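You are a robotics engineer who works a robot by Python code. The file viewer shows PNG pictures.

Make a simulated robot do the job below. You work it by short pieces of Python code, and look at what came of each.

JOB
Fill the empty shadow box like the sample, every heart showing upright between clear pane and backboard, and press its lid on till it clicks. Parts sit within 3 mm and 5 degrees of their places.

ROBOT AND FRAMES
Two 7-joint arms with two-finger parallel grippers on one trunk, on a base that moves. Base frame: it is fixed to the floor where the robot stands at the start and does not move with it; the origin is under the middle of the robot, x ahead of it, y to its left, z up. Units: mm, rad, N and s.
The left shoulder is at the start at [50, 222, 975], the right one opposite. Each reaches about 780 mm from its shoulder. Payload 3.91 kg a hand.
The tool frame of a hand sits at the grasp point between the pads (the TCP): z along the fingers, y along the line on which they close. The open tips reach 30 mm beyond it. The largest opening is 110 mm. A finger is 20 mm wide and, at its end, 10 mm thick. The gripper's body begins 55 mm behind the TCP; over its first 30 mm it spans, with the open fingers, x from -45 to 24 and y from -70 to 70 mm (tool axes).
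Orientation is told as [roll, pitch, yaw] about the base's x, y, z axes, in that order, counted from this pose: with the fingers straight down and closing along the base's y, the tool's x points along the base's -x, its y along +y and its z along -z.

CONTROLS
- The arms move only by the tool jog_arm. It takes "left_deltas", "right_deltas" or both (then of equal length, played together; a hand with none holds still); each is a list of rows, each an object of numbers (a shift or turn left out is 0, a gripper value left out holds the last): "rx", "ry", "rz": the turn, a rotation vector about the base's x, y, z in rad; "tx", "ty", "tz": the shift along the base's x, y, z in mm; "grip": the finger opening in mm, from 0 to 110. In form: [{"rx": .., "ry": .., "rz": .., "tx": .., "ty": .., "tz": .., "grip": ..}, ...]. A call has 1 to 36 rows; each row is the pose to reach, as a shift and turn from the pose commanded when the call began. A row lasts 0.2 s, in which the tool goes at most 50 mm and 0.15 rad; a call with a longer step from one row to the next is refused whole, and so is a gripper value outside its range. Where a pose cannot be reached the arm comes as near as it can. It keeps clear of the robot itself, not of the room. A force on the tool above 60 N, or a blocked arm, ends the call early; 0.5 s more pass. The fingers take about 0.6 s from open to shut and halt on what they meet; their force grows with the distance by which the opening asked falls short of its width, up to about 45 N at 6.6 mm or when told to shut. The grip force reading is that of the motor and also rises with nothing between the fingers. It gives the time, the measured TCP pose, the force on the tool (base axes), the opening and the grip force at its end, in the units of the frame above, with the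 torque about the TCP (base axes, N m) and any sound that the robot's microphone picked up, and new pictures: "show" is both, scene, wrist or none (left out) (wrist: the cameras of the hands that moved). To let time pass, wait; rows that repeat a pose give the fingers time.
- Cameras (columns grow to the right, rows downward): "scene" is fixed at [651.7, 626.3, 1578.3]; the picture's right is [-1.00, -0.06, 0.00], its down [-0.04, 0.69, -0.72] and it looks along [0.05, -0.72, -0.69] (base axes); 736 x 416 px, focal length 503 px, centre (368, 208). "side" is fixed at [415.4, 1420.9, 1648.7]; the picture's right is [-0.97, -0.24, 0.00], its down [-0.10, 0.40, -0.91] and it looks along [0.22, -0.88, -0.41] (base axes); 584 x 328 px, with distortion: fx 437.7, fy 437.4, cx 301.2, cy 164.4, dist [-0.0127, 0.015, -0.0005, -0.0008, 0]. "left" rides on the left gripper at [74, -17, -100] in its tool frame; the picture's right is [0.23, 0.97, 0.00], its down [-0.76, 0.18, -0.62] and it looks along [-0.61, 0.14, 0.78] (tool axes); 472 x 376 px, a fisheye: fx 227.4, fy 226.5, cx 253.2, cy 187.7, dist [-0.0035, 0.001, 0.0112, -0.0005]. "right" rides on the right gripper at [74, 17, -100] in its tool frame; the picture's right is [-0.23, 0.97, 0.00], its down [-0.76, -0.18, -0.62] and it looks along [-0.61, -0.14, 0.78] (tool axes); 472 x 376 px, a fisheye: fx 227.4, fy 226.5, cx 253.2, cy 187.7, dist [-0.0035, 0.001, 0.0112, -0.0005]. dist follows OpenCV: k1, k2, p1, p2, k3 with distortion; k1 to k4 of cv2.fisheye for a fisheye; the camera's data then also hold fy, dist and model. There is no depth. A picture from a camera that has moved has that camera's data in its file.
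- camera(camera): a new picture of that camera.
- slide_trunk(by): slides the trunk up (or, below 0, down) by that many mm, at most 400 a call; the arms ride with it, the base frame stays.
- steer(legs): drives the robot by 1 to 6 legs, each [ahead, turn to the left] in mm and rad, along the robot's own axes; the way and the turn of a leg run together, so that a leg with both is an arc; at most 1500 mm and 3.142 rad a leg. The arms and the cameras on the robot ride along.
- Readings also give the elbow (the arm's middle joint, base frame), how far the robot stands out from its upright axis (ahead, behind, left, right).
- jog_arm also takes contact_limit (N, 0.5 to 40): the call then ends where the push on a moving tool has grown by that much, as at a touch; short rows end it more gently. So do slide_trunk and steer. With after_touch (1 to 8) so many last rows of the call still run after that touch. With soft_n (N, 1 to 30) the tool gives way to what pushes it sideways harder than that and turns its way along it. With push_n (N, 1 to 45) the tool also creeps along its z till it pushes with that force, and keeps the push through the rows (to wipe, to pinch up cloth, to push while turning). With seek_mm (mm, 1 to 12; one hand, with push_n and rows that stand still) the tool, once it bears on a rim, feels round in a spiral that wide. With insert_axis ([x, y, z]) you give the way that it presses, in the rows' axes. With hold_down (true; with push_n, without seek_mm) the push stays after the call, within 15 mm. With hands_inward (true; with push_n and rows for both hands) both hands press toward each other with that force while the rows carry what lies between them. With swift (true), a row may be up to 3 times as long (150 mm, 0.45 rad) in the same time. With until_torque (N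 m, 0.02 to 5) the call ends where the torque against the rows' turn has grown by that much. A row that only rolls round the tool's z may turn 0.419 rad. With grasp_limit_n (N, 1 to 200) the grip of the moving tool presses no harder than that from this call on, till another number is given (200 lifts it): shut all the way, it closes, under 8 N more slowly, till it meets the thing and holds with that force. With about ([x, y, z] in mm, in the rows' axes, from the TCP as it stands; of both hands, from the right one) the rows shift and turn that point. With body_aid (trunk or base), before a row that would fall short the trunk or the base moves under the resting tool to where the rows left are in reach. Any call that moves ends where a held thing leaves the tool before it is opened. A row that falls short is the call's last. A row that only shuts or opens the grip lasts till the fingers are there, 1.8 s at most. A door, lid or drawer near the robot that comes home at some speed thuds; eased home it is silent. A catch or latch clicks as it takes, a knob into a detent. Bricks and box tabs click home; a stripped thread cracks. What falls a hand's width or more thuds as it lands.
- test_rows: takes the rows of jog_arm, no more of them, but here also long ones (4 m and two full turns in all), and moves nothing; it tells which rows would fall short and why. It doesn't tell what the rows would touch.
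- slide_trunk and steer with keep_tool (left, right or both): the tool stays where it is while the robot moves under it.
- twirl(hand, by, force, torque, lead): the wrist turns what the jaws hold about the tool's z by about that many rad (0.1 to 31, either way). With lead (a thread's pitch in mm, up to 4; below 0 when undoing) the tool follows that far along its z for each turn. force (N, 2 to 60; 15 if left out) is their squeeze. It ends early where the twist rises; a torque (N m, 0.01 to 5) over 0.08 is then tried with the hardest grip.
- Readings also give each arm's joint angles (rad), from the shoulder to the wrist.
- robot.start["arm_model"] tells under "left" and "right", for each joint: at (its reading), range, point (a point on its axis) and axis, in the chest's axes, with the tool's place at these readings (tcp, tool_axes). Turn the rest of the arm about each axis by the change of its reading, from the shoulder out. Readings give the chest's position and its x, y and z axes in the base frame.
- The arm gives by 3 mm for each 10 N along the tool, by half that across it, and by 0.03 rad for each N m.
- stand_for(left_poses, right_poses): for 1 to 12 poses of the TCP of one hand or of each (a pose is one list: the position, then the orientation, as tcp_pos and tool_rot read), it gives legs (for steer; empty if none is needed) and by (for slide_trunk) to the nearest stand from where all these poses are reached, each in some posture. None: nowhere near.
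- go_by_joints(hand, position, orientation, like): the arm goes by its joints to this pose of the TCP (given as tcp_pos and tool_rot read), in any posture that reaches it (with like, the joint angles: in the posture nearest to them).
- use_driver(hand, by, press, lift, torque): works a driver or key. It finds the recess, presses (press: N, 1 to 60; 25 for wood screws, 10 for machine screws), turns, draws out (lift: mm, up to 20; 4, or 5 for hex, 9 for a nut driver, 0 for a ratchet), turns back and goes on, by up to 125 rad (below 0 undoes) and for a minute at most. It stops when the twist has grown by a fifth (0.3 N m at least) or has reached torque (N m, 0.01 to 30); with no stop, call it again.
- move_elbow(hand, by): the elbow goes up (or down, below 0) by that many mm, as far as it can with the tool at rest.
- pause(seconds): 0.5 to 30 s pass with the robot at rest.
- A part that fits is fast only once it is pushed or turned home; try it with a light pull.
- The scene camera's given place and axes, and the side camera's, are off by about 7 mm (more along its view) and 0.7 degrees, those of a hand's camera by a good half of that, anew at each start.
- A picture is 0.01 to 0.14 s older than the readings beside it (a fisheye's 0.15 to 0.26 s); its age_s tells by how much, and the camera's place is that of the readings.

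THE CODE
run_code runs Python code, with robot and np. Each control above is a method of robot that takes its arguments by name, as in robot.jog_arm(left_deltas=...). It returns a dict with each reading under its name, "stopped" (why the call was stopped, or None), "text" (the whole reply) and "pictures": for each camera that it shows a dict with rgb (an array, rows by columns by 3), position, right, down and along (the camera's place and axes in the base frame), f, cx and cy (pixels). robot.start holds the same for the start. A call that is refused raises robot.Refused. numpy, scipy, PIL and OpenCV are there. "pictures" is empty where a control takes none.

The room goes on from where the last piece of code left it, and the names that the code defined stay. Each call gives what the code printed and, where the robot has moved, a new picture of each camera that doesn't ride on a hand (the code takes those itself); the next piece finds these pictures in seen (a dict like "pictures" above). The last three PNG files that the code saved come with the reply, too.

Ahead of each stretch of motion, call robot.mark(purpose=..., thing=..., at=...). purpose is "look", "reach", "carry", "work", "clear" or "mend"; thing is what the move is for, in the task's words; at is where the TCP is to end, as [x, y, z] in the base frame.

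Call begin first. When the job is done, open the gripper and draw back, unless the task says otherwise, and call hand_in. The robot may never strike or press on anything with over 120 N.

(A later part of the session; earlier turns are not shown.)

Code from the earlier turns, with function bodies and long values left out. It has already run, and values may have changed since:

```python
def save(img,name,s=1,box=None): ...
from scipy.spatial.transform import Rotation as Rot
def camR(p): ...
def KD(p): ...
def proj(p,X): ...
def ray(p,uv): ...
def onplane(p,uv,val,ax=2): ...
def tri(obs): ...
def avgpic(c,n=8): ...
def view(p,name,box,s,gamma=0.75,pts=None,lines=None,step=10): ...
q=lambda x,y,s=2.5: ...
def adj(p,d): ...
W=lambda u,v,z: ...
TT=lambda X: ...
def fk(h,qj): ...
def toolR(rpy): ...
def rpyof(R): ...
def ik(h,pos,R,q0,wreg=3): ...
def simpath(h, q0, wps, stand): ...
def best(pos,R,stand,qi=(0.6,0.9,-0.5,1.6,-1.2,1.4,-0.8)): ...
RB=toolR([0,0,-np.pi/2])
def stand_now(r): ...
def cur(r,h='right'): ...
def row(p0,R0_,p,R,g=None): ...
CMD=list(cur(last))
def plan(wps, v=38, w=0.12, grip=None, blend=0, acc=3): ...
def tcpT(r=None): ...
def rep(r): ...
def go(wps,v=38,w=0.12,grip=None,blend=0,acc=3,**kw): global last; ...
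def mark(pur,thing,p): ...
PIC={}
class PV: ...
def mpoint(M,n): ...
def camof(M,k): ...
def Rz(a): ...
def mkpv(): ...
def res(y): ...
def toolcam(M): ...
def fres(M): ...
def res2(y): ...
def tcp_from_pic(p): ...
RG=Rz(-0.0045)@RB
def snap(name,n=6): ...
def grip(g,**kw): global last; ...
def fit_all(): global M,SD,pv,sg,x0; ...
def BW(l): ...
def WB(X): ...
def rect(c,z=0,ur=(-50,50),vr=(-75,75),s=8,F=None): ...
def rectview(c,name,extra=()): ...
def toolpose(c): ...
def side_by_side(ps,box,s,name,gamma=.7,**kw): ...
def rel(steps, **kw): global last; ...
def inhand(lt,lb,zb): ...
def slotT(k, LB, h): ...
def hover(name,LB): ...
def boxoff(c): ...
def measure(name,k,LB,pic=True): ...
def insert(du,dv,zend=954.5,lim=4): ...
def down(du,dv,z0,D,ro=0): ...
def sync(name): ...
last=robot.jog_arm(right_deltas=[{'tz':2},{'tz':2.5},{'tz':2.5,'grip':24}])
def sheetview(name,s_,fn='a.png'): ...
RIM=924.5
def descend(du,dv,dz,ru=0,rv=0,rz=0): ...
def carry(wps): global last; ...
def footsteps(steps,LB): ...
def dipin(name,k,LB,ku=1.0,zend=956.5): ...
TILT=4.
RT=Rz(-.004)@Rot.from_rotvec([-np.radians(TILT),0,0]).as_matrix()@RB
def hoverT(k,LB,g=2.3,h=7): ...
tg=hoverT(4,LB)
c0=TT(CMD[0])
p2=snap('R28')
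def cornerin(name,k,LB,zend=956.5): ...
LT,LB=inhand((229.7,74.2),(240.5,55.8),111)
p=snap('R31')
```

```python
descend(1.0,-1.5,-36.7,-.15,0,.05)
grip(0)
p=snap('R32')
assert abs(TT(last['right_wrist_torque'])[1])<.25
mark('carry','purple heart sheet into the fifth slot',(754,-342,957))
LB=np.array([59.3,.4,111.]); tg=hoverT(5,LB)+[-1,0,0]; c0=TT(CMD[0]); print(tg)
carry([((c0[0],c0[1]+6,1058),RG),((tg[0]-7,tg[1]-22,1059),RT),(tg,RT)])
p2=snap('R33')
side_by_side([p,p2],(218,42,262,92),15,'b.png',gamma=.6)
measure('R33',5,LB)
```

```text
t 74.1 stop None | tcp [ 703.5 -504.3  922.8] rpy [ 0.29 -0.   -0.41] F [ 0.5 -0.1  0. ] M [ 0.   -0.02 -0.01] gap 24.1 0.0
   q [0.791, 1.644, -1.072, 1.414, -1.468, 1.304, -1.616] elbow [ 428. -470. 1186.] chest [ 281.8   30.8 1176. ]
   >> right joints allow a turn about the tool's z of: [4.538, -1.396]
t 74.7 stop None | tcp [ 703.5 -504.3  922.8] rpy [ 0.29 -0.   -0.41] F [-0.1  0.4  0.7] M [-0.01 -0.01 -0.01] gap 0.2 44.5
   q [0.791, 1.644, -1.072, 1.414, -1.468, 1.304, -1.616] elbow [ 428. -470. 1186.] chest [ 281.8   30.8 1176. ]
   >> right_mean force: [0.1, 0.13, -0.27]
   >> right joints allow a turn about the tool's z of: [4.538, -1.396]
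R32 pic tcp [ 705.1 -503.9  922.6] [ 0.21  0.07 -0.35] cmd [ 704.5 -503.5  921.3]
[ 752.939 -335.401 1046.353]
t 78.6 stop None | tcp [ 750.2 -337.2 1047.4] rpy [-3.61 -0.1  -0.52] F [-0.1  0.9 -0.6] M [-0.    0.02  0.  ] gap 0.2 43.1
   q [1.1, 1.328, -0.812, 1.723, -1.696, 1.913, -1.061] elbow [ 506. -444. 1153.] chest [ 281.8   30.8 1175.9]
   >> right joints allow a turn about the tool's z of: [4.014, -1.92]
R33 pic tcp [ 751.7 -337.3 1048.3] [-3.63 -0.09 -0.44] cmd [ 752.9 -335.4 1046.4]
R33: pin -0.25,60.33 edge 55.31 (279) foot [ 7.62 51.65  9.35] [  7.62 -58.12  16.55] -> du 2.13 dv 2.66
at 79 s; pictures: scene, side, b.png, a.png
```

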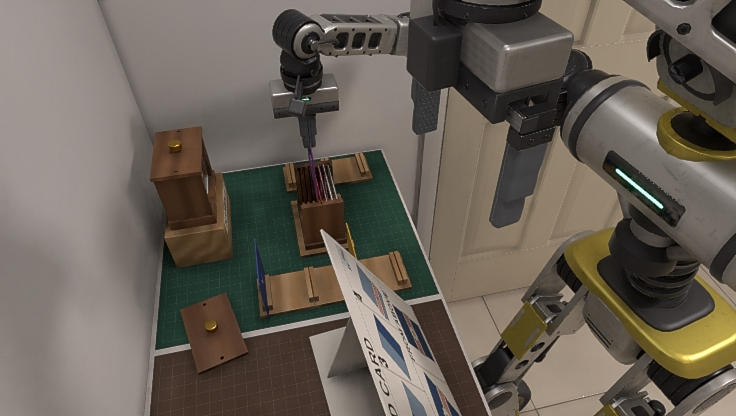

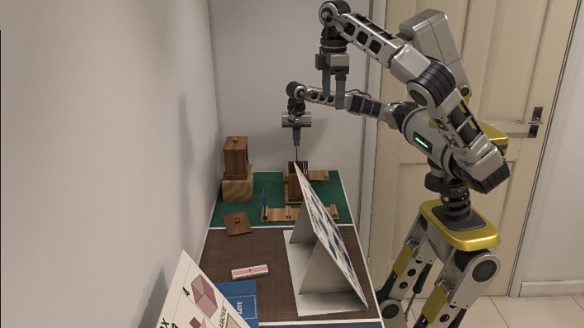

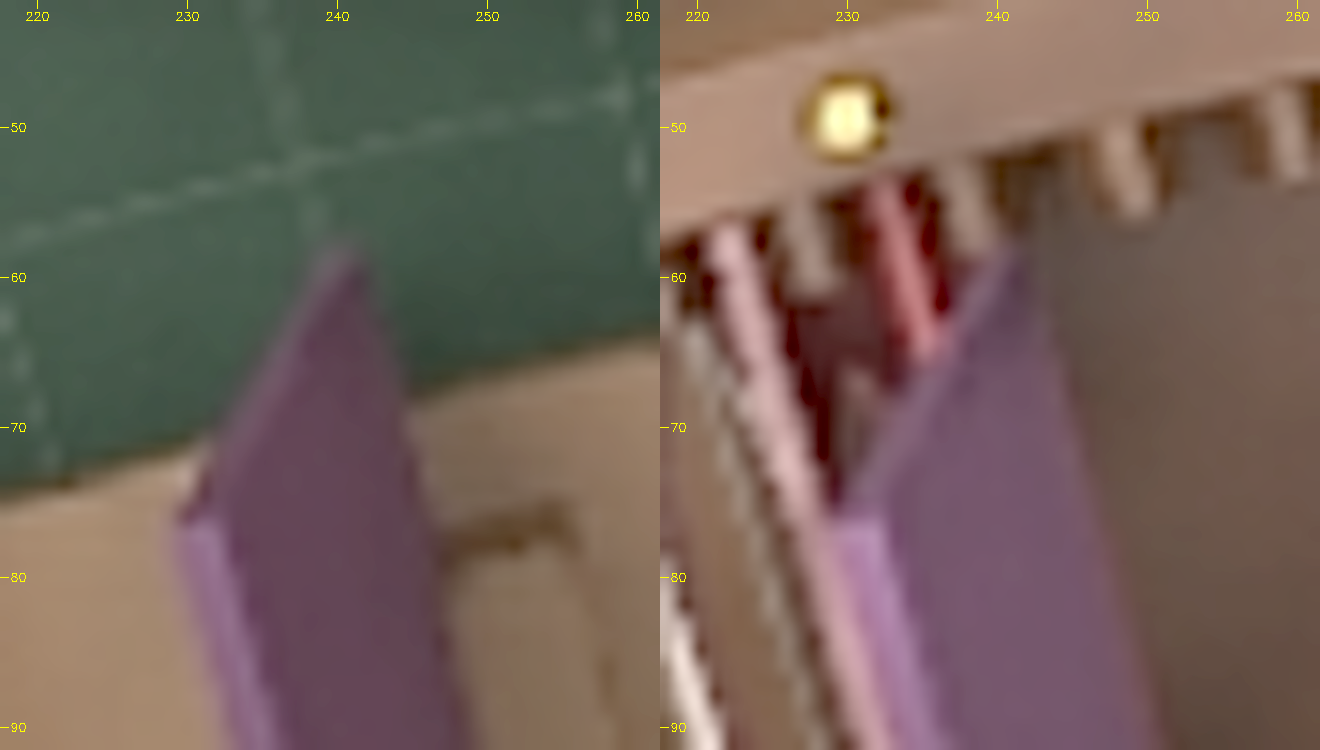

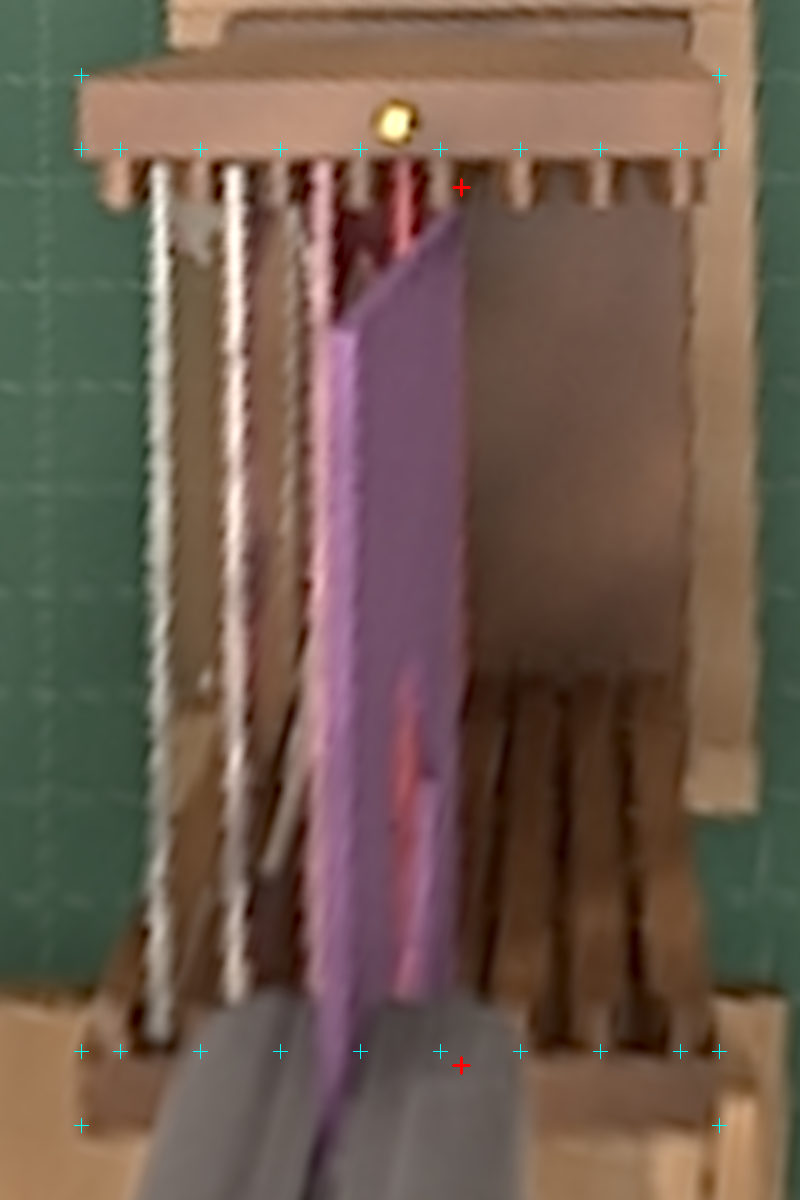

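```python
LT,LB=inhand((230.3,76.2),(240.9,57.5),112.7)
cornerin('R33',5,LB)
p=snap('R34'); view(p,'a.png',(120,20,320,240),5)
```

```text
LT [58.325  0.121 14.2  ] LB [ 58.255   0.407 112.7  ]
R33: pin -0.25,60.33 edge 55.31 (279) foot [ 7.62 50.49  7.72] [  7.62 -59.27  14.92] -> du 2.13 dv 3.82
h 7.176468535796403 g0 4.818285980361253 du 1.7307079510213186 o [-3.622 -0.094 -0.48 ] e [-1.982 -1.827  1.478] dend 80.70000000000005
t 83.5 stop None | tcp [ 753.9 -340.6  955. ] rpy [-0.23 -0.11 -0.07] F [-0.5  1.   0. ] M [ 0.02  0.03 -0.01] gap 0.2 44.1
   q [0.894, 1.363, -0.885, 1.698, -1.702, 1.606, -1.105] elbow [ 489. -449. 1136.] chest [ 281.7   30.7 1175.9]
   >> right joints allow a turn about the tool's z of: [4.014, -1.745]
R34 pic tcp [ 754.4 -341.5  955.6] [-0.33 -0.14 -0.  ] cmd [ 754.8 -338.6  955. ]
at 84 s; pictures: scene, side, a.png
```

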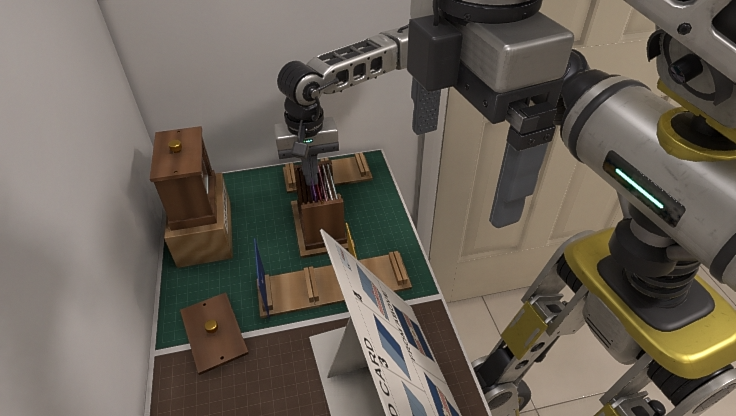

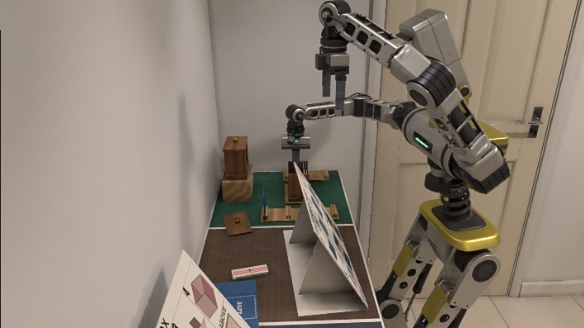

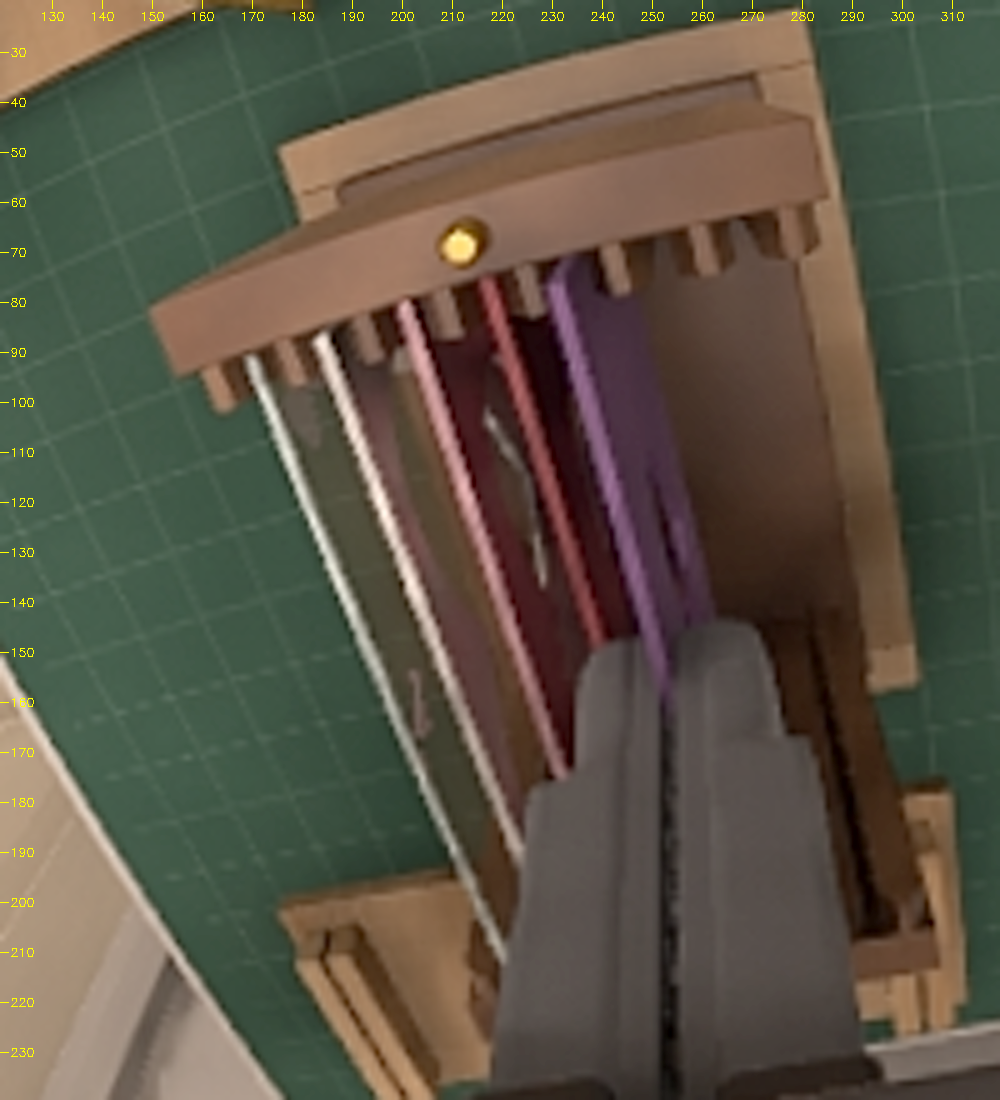

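```python
mark('clear','purple heart sheet',(754,-341,978))
grip(24)
p=snap('R35'); view(p,'b.png',(120,20,320,240),5); sync('R35')
mark('reach','blue heart sheet',(873,-179,921))
go([((758,-335,978),RG),((867,-187,975),RG),((873,-179,958),RG)],v=32,blend=10)
p=snap('R36'); sheetview('R36','blue'); view(p,'c.png',(280,0,450,150),7)
```

```text
t 84.1 stop None | tcp [ 754.  -340.6  954.9] rpy [-0.23 -0.11 -0.07] F [1.  0.1 0.2] M [-0.    0.02 -0.02] gap 24.1 0.0
   q [0.894, 1.363, -0.885, 1.696, -1.702, 1.607, -1.107] elbow [ 489. -449. 1136.] chest [ 281.8   30.8 1175.9]
   >> right_mean force: [-0.38, 0.2, 0.08]
   >> right joints allow a turn about the tool's z of: [4.014, -1.745]
R35 pic tcp [ 754.5 -341.4  955.6] [-0.32 -0.13  0.01] cmd [ 754.8 -338.6  955. ]
t 86.5 stop None | tcp [ 871.9 -176.6  959.6] rpy [ 0.17  0.06 -0.07] F [-0.5 -0.3 -1. ] M [ 0.   -0.03  0.01] gap 24.1 0.0
   q [1.211, 0.714, -1.018, 1.225, -1.934, 1.758, -0.99] elbow [ 625. -316. 1102.] chest [ 281.9   30.8 1175.6]
   >> right joints allow a turn about the tool's z of: [4.189, -1.92]
R36 pic tcp [ 872.1 -176.7  960.1] [ 0.2   0.01 -0.07] cmd [ 873. -179.  958.]
model [ 872.959 -174.892    0.       0.033] tcp [ 872.06  -176.975  960.34 ]
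at 87 s; pictures: scene, side, b.png, a.png, c.png
```

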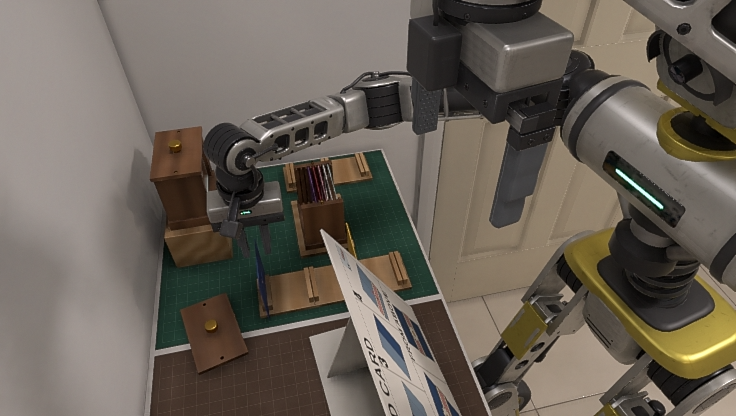

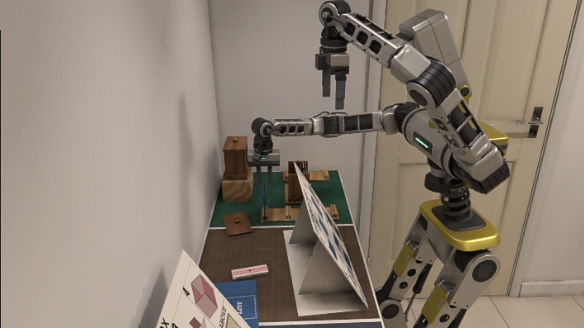

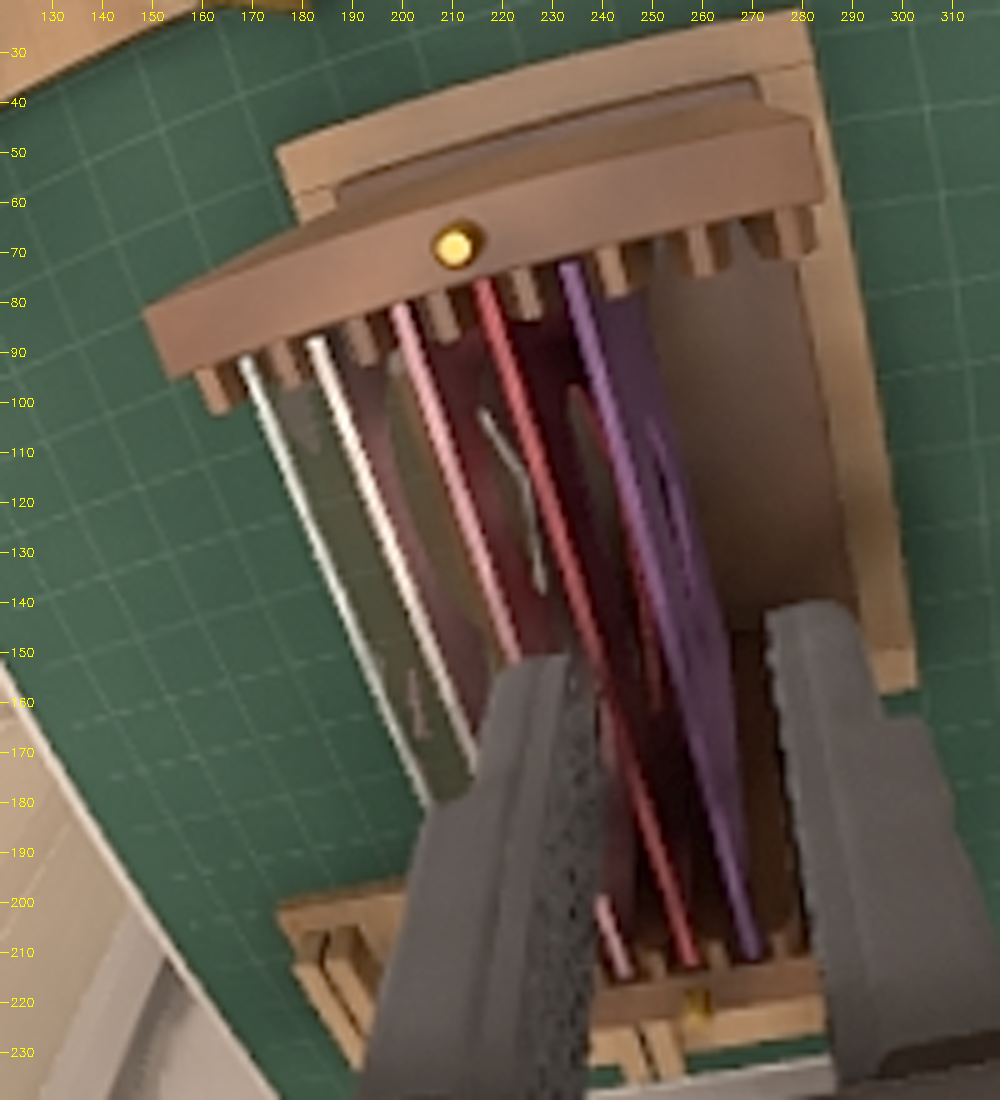

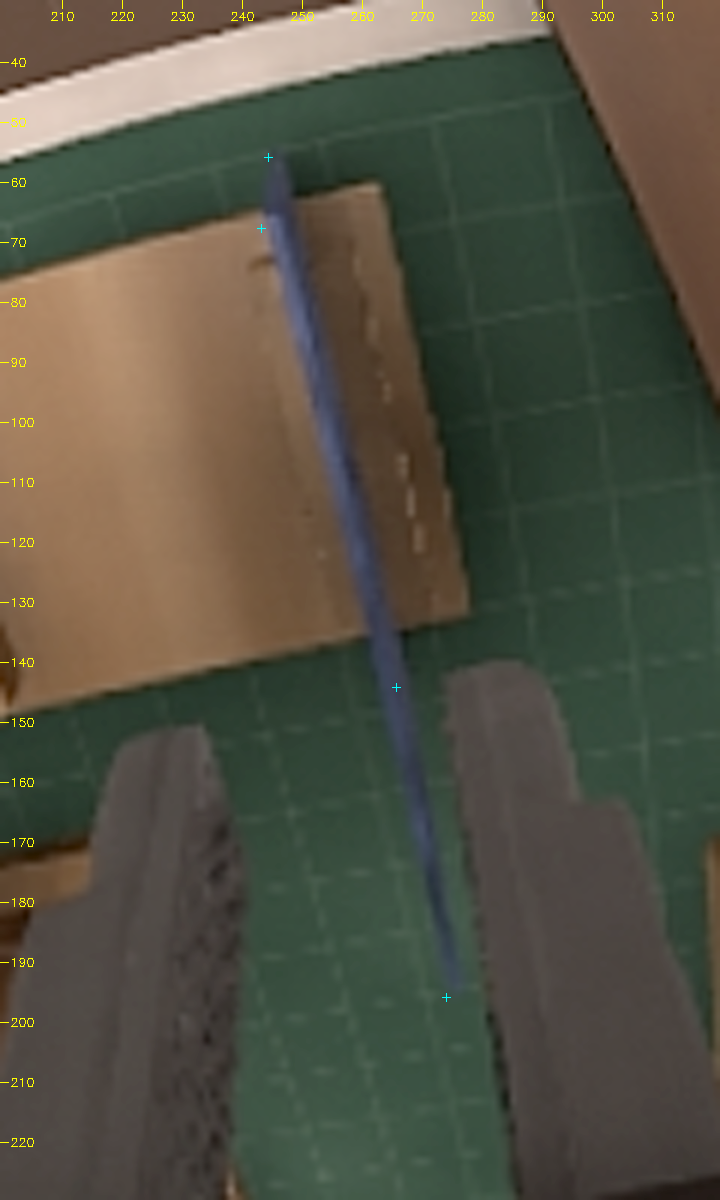

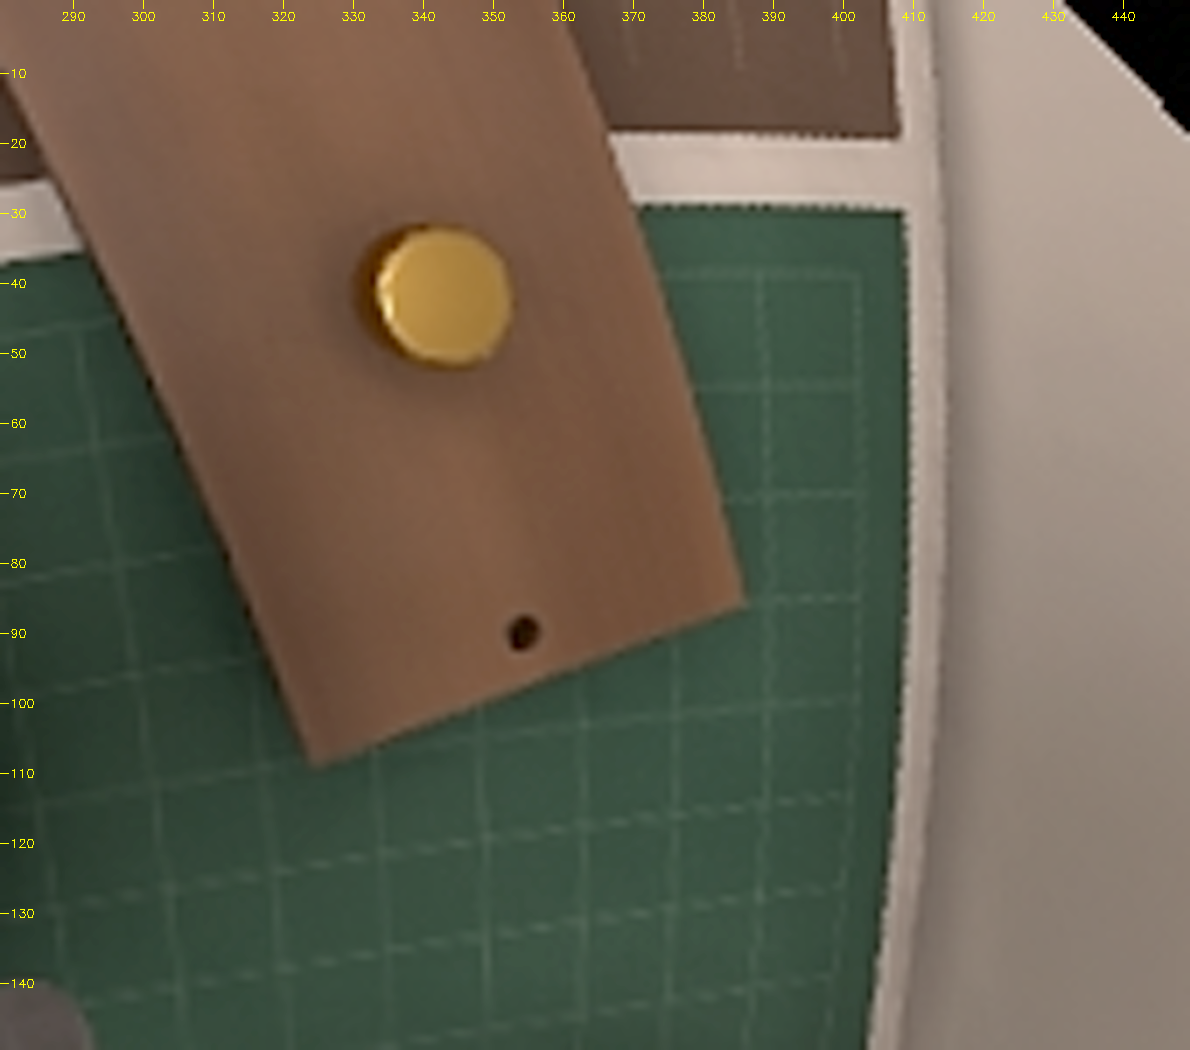

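```python
descend(1.8,-1,-38.7,-.1,0,-.12)
grip(0)
p=snap('R37')
assert abs(TT(last['right_wrist_torque'])[1])<.25
CMD[0]=CMD[0]+W(0,1.5,1)
mark('carry','blue heart sheet into the sixth slot',(764,-342,957))
LB=np.array([59.5,.4,111.]); tg=hoverT(6,LB); c0=TT(CMD[0]); print(tg)
carry([((c0[0]-3,c0[1]-6,1058),RG),((tg[0]+14,tg[1]+20,1059),RT),(tg,RT)])
p2=snap('R38')
side_by_side([p,p2],(218,42,262,92),15,'b.png',gamma=.6)
measure('R38',6,LB)
```

```text
t 87.6 stop None | tcp [ 872.7 -180.2  920.1] rpy [ 0.17 -0.   -0.53] F [-1.  -0.2 -0.5] M [ 0.01  0.01 -0.04] gap 24.1 0.0
   q [1.148, 0.709, -1.038, 1.196, -1.955, 1.672, -1.002] elbow [ 619. -320. 1089.] chest [ 281.8   30.8 1175.6]
   >> right joints allow a turn about the tool's z of: [4.363, -1.92]
t 88.2 stop None | tcp [ 873.2 -180.1  920.1] rpy [ 0.06 -0.17 -0.53] F [ 0.7 -1.1  0.3] M [-0.01 -0.1   0.02] gap 0.0 43.3
   q [1.148, 0.709, -1.038, 1.197, -1.957, 1.669, -1.002] elbow [ 619. -320. 1089.] chest [ 282.    30.8 1175.6]
   >> right_mean force: [0.23, -0.11, -0.18]
   >> right joints allow a turn about the tool's z of: [4.363, -1.92]
R37 pic tcp [ 873.  -180.1  919.4] [ 0.18 -0.18 -0.49] cmd [ 874.8 -180.   919.3]
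[ 763.938 -335.65  1046.367]
t 92.1 stop None | tcp [ 763.4 -335.3 1045.1] rpy [-3.72 -0.17 -0.18] F [ 0.9 -0.4 -0.7] M [-0.    0.03 -0.01] gap 0.0 44.1
   q [1.442, 1.333, -1.223, 1.674, -1.641, 1.824, -1.072] elbow [ 507. -444. 1169.] chest [ 281.9   30.9 1175.5]
   >> right joints allow a turn about the tool's z of: [4.014, -1.92]
R38 pic tcp [ 762.6 -335.7 1045.5] [-3.75 -0.12 -0.12] cmd [ 763.9 -335.7 1046.4]
R38: pin -2.15,61.02 edge 56.19 (288) foot [18.32 53.29  6.48] [ 18.92 -56.45  13.91] -> du -0.77 dv 1.89
at 92 s; pictures: scene, side, b.png, a.png
```

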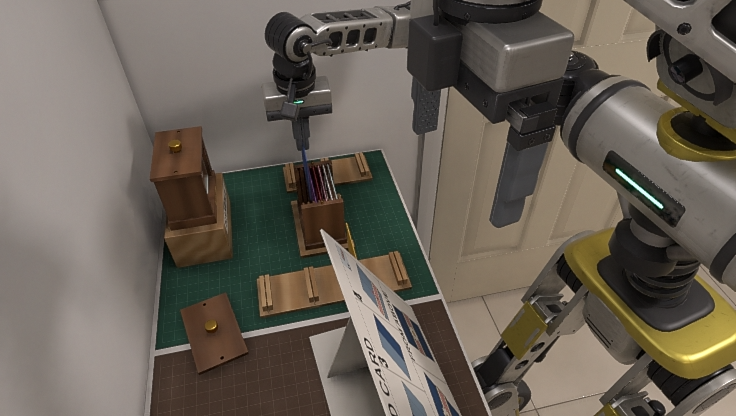

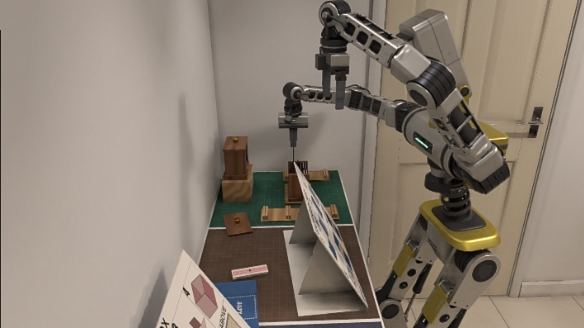

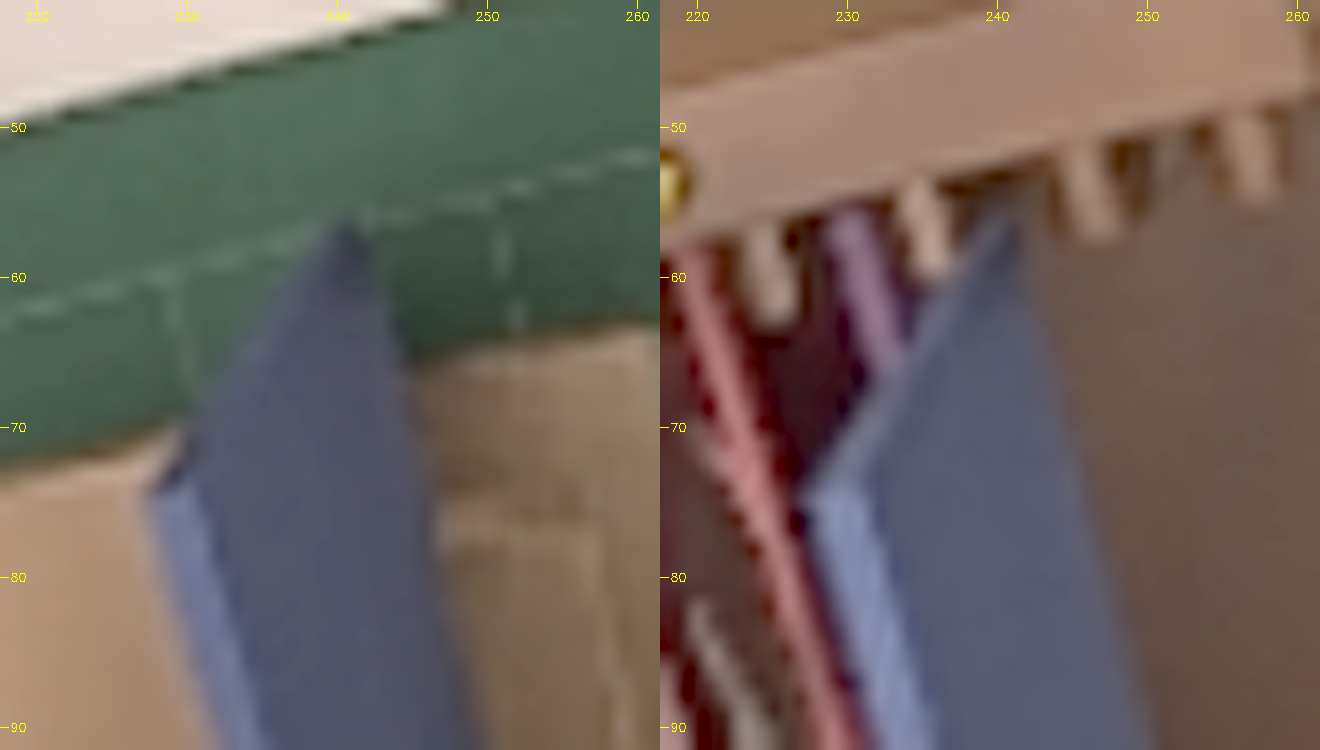

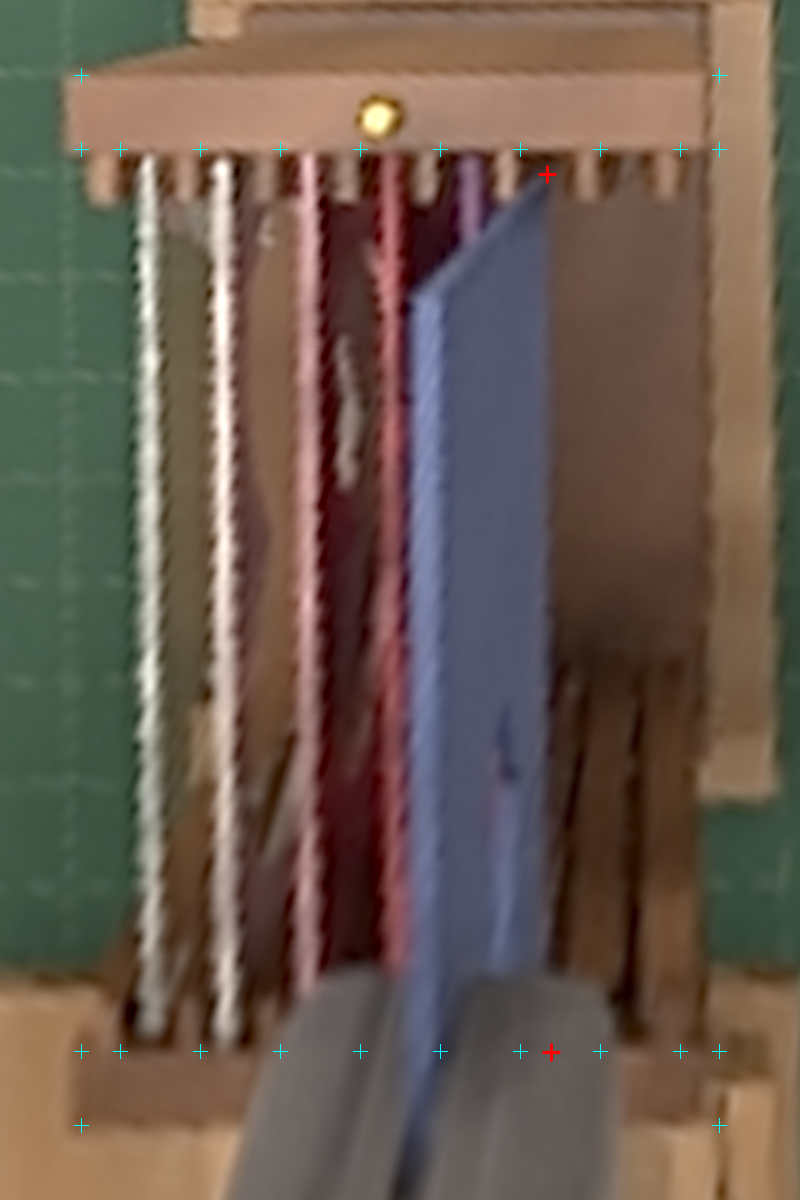

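```python
def cornerin(name,k,LB,yw=0,zend=957,ddu=0):
    du,dv,h=measure(name,k,LB,False); g0=dv+1
    t1,R1_=tcp_from_pic(PIC[name]); t2,R2_=tcpT(); t=(t1+t2)/2; R=Rot.from_matrix([R1_,R2_]).mean().as_matrix()
    r0=-R@LB; h=t[2]-r0[2]-RIM
    o=np.degrees(Rot.from_matrix(R@RB.T).as_rotvec()); e=t-TT(CMD[0]); du+=.2*e[0]+ddu
    pi_=-.5*o[1]; th0=-o[0]; dend=RIM+LB[2]-zend
    print('h',h,'g0',g0,'du',du,'o',o,'e',e,'dend',dend)
    gin=g0 if 1.9<g0<3 else 2.6
    S=[((g0+gin)/2,-h/2,th0,.6),(gin,0,th0,1),(gin,3.3,th0,1),(1,4,th0,1),(-.3,4.6,th0,1),(-.1,7,th0,1),(.1,10.5,th0,1),(.5,14,2.9,1),(.8,17.5,1.8,1),(.9,21,.8,1),(1,25,0,1)]
    S+=[(1,d,-.1,1) for d in np.linspace(25,dend,int(np.ceil((dend-25)/5))+1)[1:]]
    st=[]
    for g,d,th,a in S:
        rv=np.array([th0-th,pi_*a,0]); dd=np.array([du*a,g0-g,-h-d])+Rot.from_rotvec(np.radians(rv)).apply(r0)-r0
        st.append((*dd,rv[0],rv[1],yw*a))
    rel(st,contact_limit=4.5)
LT,LB=inhand((229.3,73.7),(240.5,55.6),110)
cornerin('R38',6,LB,ddu=.4)
p=snap('R39'); view(p,'a.png',(110,20,310,240),5)
```

```text
LT [60.078  0.358 11.5  ] LB [ 60.278   0.691 110.   ]
R38: pin -2.15,61.02 edge 56.19 (288) foot [18.6  54.14  7.43] [ 19.21 -55.61  14.85] -> du -1.05 dv 1.05
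h 7.115504661632485 g0 2.0476725589624323 du -0.8390308196649947 o [-3.737 -0.144 -0.15 ] e [-0.925  0.15  -1.059] dend 77.5
t 96.9 stop None | tcp [ 763.5 -342.3  956.8] rpy [-0.23 -0.06 -0.3 ] F [1.  0.5 0.3] M [-0.04 -0.02  0.04] gap 0.0 44.4
   q [1.251, 1.375, -1.293, 1.655, -1.637, 1.541, -1.117] elbow [ 496. -449. 1159.] chest [ 281.9   30.8 1175.5]
   >> right joints allow a turn about the tool's z of: [4.014, -1.745]
R39 pic tcp [ 763.1 -342.8  958.4] [-0.16 -0.03 -0.19] cmd [ 763.2 -342.1  958. ]
at 97 s; pictures: scene, side, a.png
```

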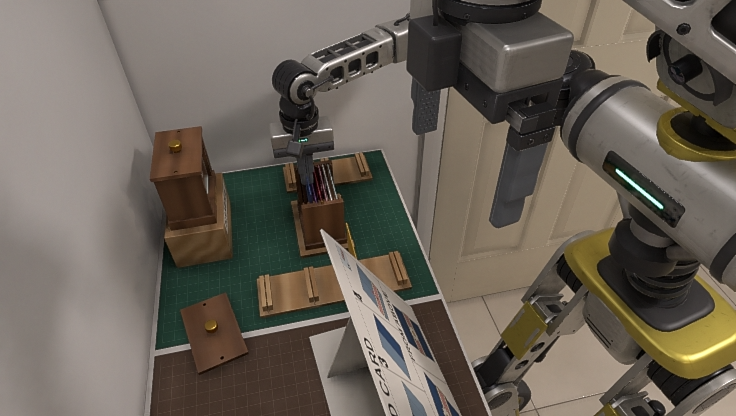

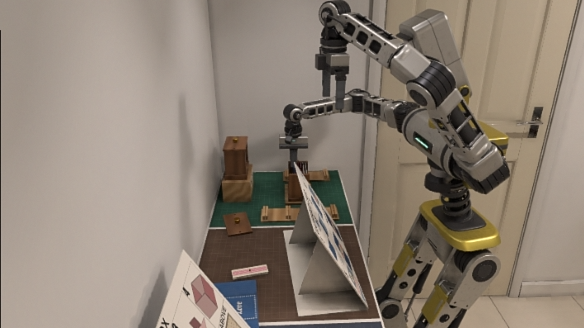

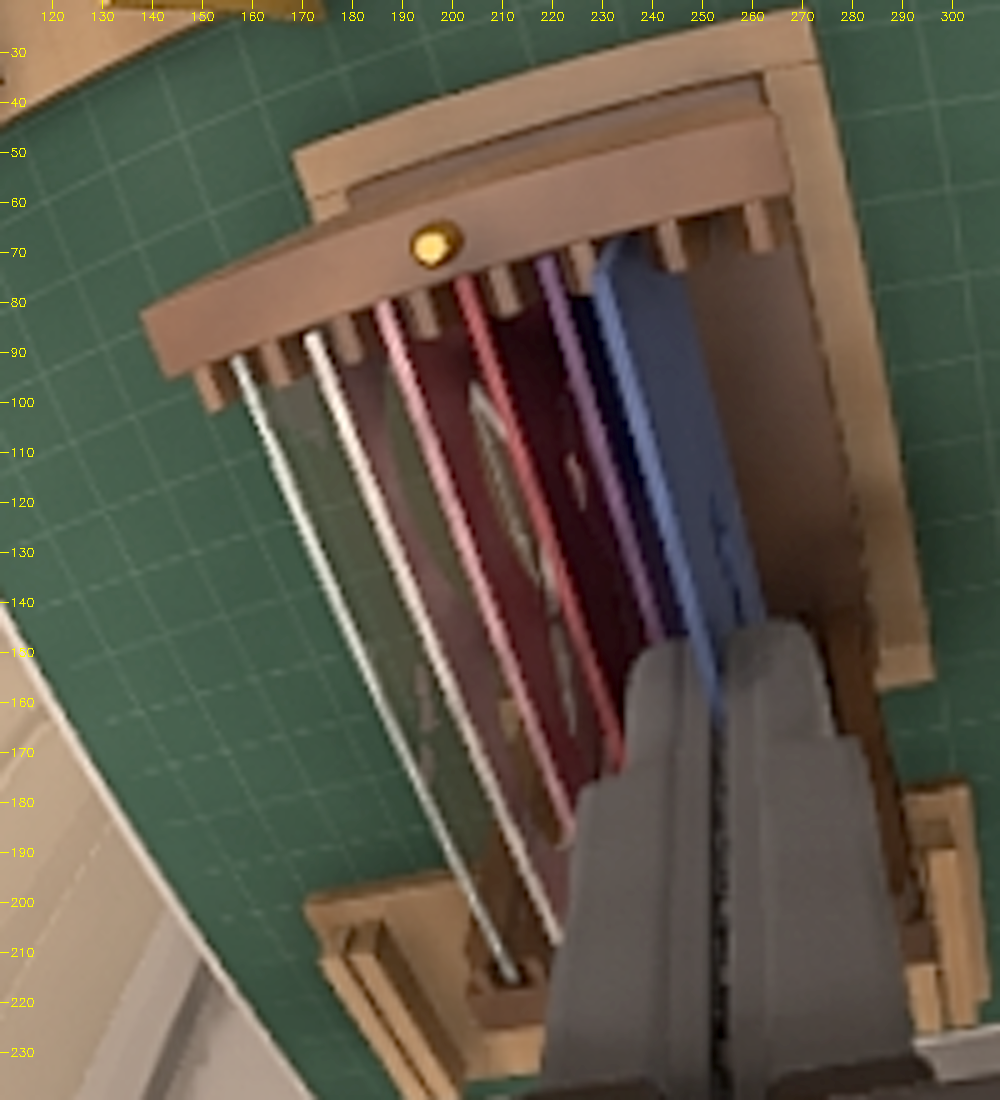

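```python
mark('clear','blue heart sheet',(763,-342,978))
grip(24)
p=snap('R40'); view(p,'b.png',(110,20,310,240),5); sync('R40')
mark('reach','gold backboard',(704.5,-189,921))
go([((760,-335,978),RG),((707,-198,975),RG),((704.5,-189,958),RG)],v=32,blend=10)
p=snap('R41'); sheetview('R41','yel')
```

```text
t 97.4 stop None | tcp [ 763.3 -342.3  956.6] rpy [-0.23 -0.06 -0.3 ] F [-0.2 -0.3  0.1] M [-0.01  0.04  0.01] gap 24.2 0.1
   q [1.251, 1.375, -1.293, 1.655, -1.639, 1.541, -1.117] elbow [ 496. -449. 1159.] chest [ 281.8   30.8 1175.5]
   >> right_mean force: [0.21, -0.13, 0.39]
   >> right joints allow a turn about the tool's z of: [4.014, -1.745]
R40 pic tcp [ 762.9 -342.8  958.2] [-0.17 -0.01 -0.17] cmd [ 763.2 -342.1  958. ]
t 99.5 stop None | tcp [ 701.5 -188.4  957.5] rpy [ 0.23  0.17 -0.18] F [-0.4 -0.2 -0.1] M [0.01 0.01 0.01] gap 24.2 0.0
   q [1.274, 1.213, -1.33, 2.072, -1.674, 1.587, -0.541] elbow [ 538. -424. 1145.] chest [ 281.8   30.8 1175.8]
   >> right joints allow a turn about the tool's z of: [3.491, -2.443]
R41 pic tcp [ 700.3 -188.4  958.2] [ 0.21  0.24 -0.21] cmd [ 704.5 -189.   958. ]
model [ 704.475 -175.088    0.003    0.026] tcp [ 700.265 -188.689  958.41 ]
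at 99 s; pictures: scene, side, b.png, a.png
```

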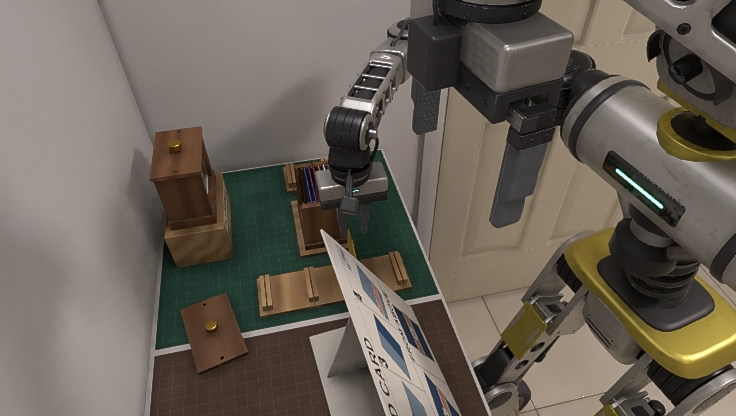

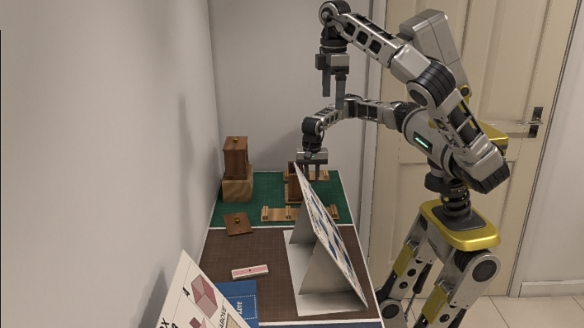

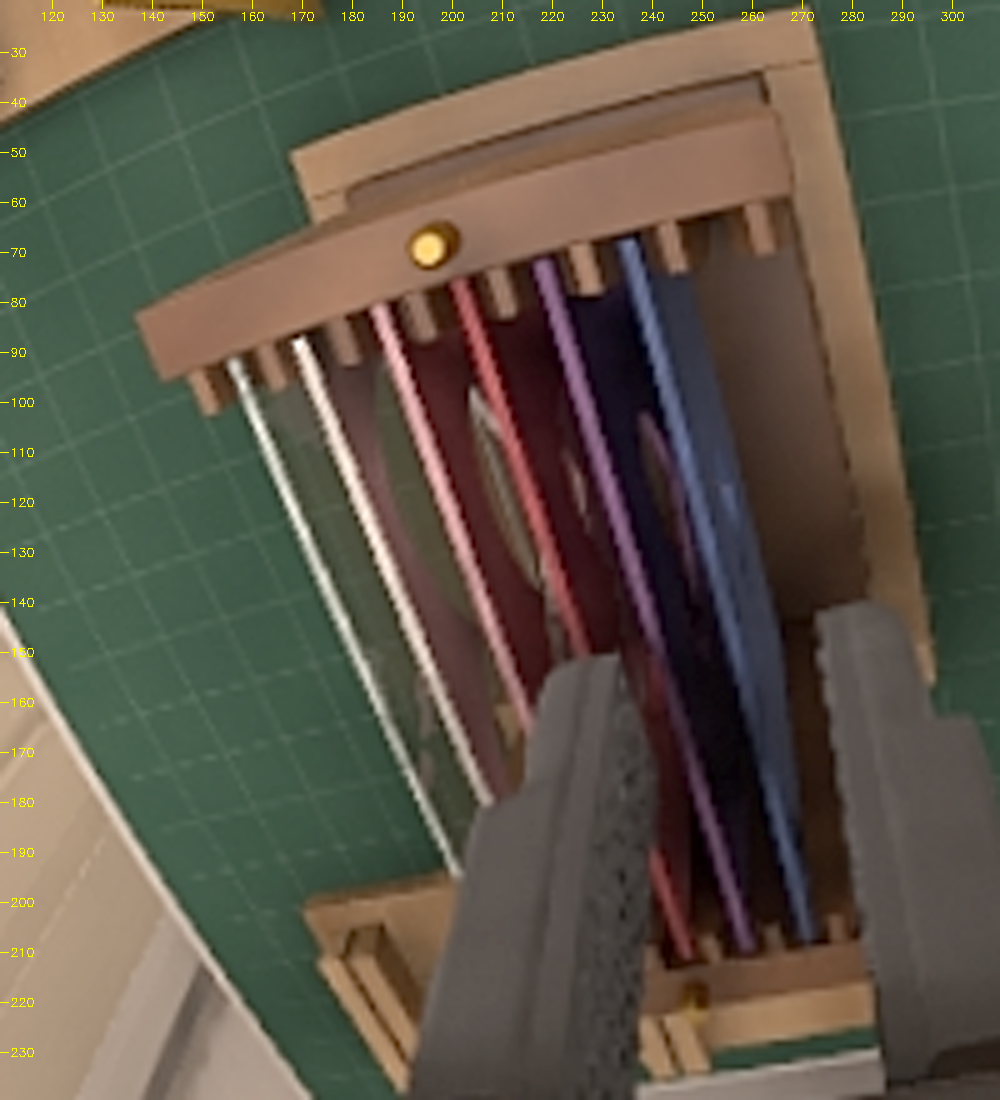

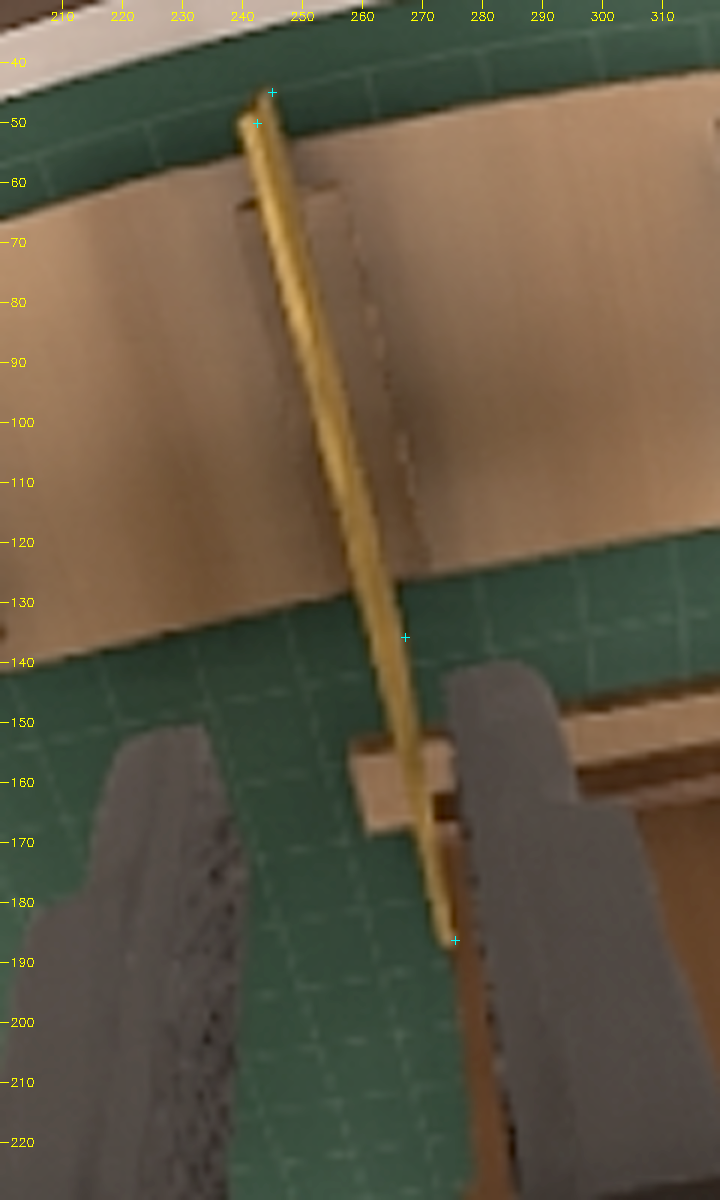

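```python
descend(2.2,0,-37,-.1,-.12,0)
grip(0)
p=snap('R42')
assert abs(TT(last['right_wrist_torque'])[1])<.25
CMD[0]=CMD[0]+W(-1.5,0,0)
mark('carry','gold backboard into the last slot',(774,-351,957))
LB=np.array([69.,.4,111.]); tg=hoverT(7,LB); c0=TT(CMD[0]); print(tg)
carry([((c0[0],c0[1]-8,1058),RG),((tg[0]-10,tg[1]+22,1060),RT),(tg,RT)])
p2=snap('R43')
side_by_side([p,p2],(214,32,258,82),15,'b.png',gamma=.6)
measure('R43',7,LB)
```

```text
t 100.6 stop None | tcp [ 705.8 -188.8  919.3] rpy [ 0.23  0.17 -0.18] F [0.3 0.2 0.5] M [-0.02  0.01  0.  ] gap 24.2 0.0
   q [1.199, 1.194, -1.37, 2.035, -1.751, 1.499, -0.555] elbow [ 536. -418. 1132.] chest [ 281.8   30.8 1175.8]
   >> right joints allow a turn about the tool's z of: [3.491, -2.443]
t 101.2 stop None | tcp [ 705.7 -188.9  919.1] rpy [ 0.23  0.29 -0.18] F [-1.   0.2 -0.4] M [-0.01  0.01 -0.01] gap 0.0 43.7
   q [1.199, 1.194, -1.37, 2.035, -1.751, 1.499, -0.557] elbow [ 536. -418. 1132.] chest [ 281.8   30.8 1175.8]
   >> right_mean force: [-0.17, -0.26, 0.48]
   >> right joints allow a turn about the tool's z of: [3.491, -2.443]
R42 pic tcp [ 704.7 -187.9  919.8] [ 0.22  0.33 -0.2 ] cmd [ 706.7 -189.   921. ]
[ 773.9   -345.176 1047.03 ]
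t 104.8 stop None | tcp [ 775.4 -345.8 1045.9] rpy [-3.61  0.18 -0.19] F [ 0.4 -0.2 -0.2] M [ 0.01 -0.03  0.02] gap 0.0 44.5
   q [1.44, 1.307, -1.22, 1.595, -1.658, 1.827, -1.124] elbow [ 516. -436. 1170.] chest [ 282.3   32.9 1178.2]
   >> right joints allow a turn about the tool's z of: [4.014, -1.745]
R43 pic tcp [ 775.4 -346.3 1047.4] [-3.62  0.33 -0.24] cmd [ 773.9 -345.2 1047. ]
R43: pin -0.67,58.88 edge 53.31 (290) foot [30.3  52.42  7.84] [ 30.71 -57.34  15.01] -> du -1.18 dv -0.11
at 105 s; pictures: scene, side, b.png, a.png
```

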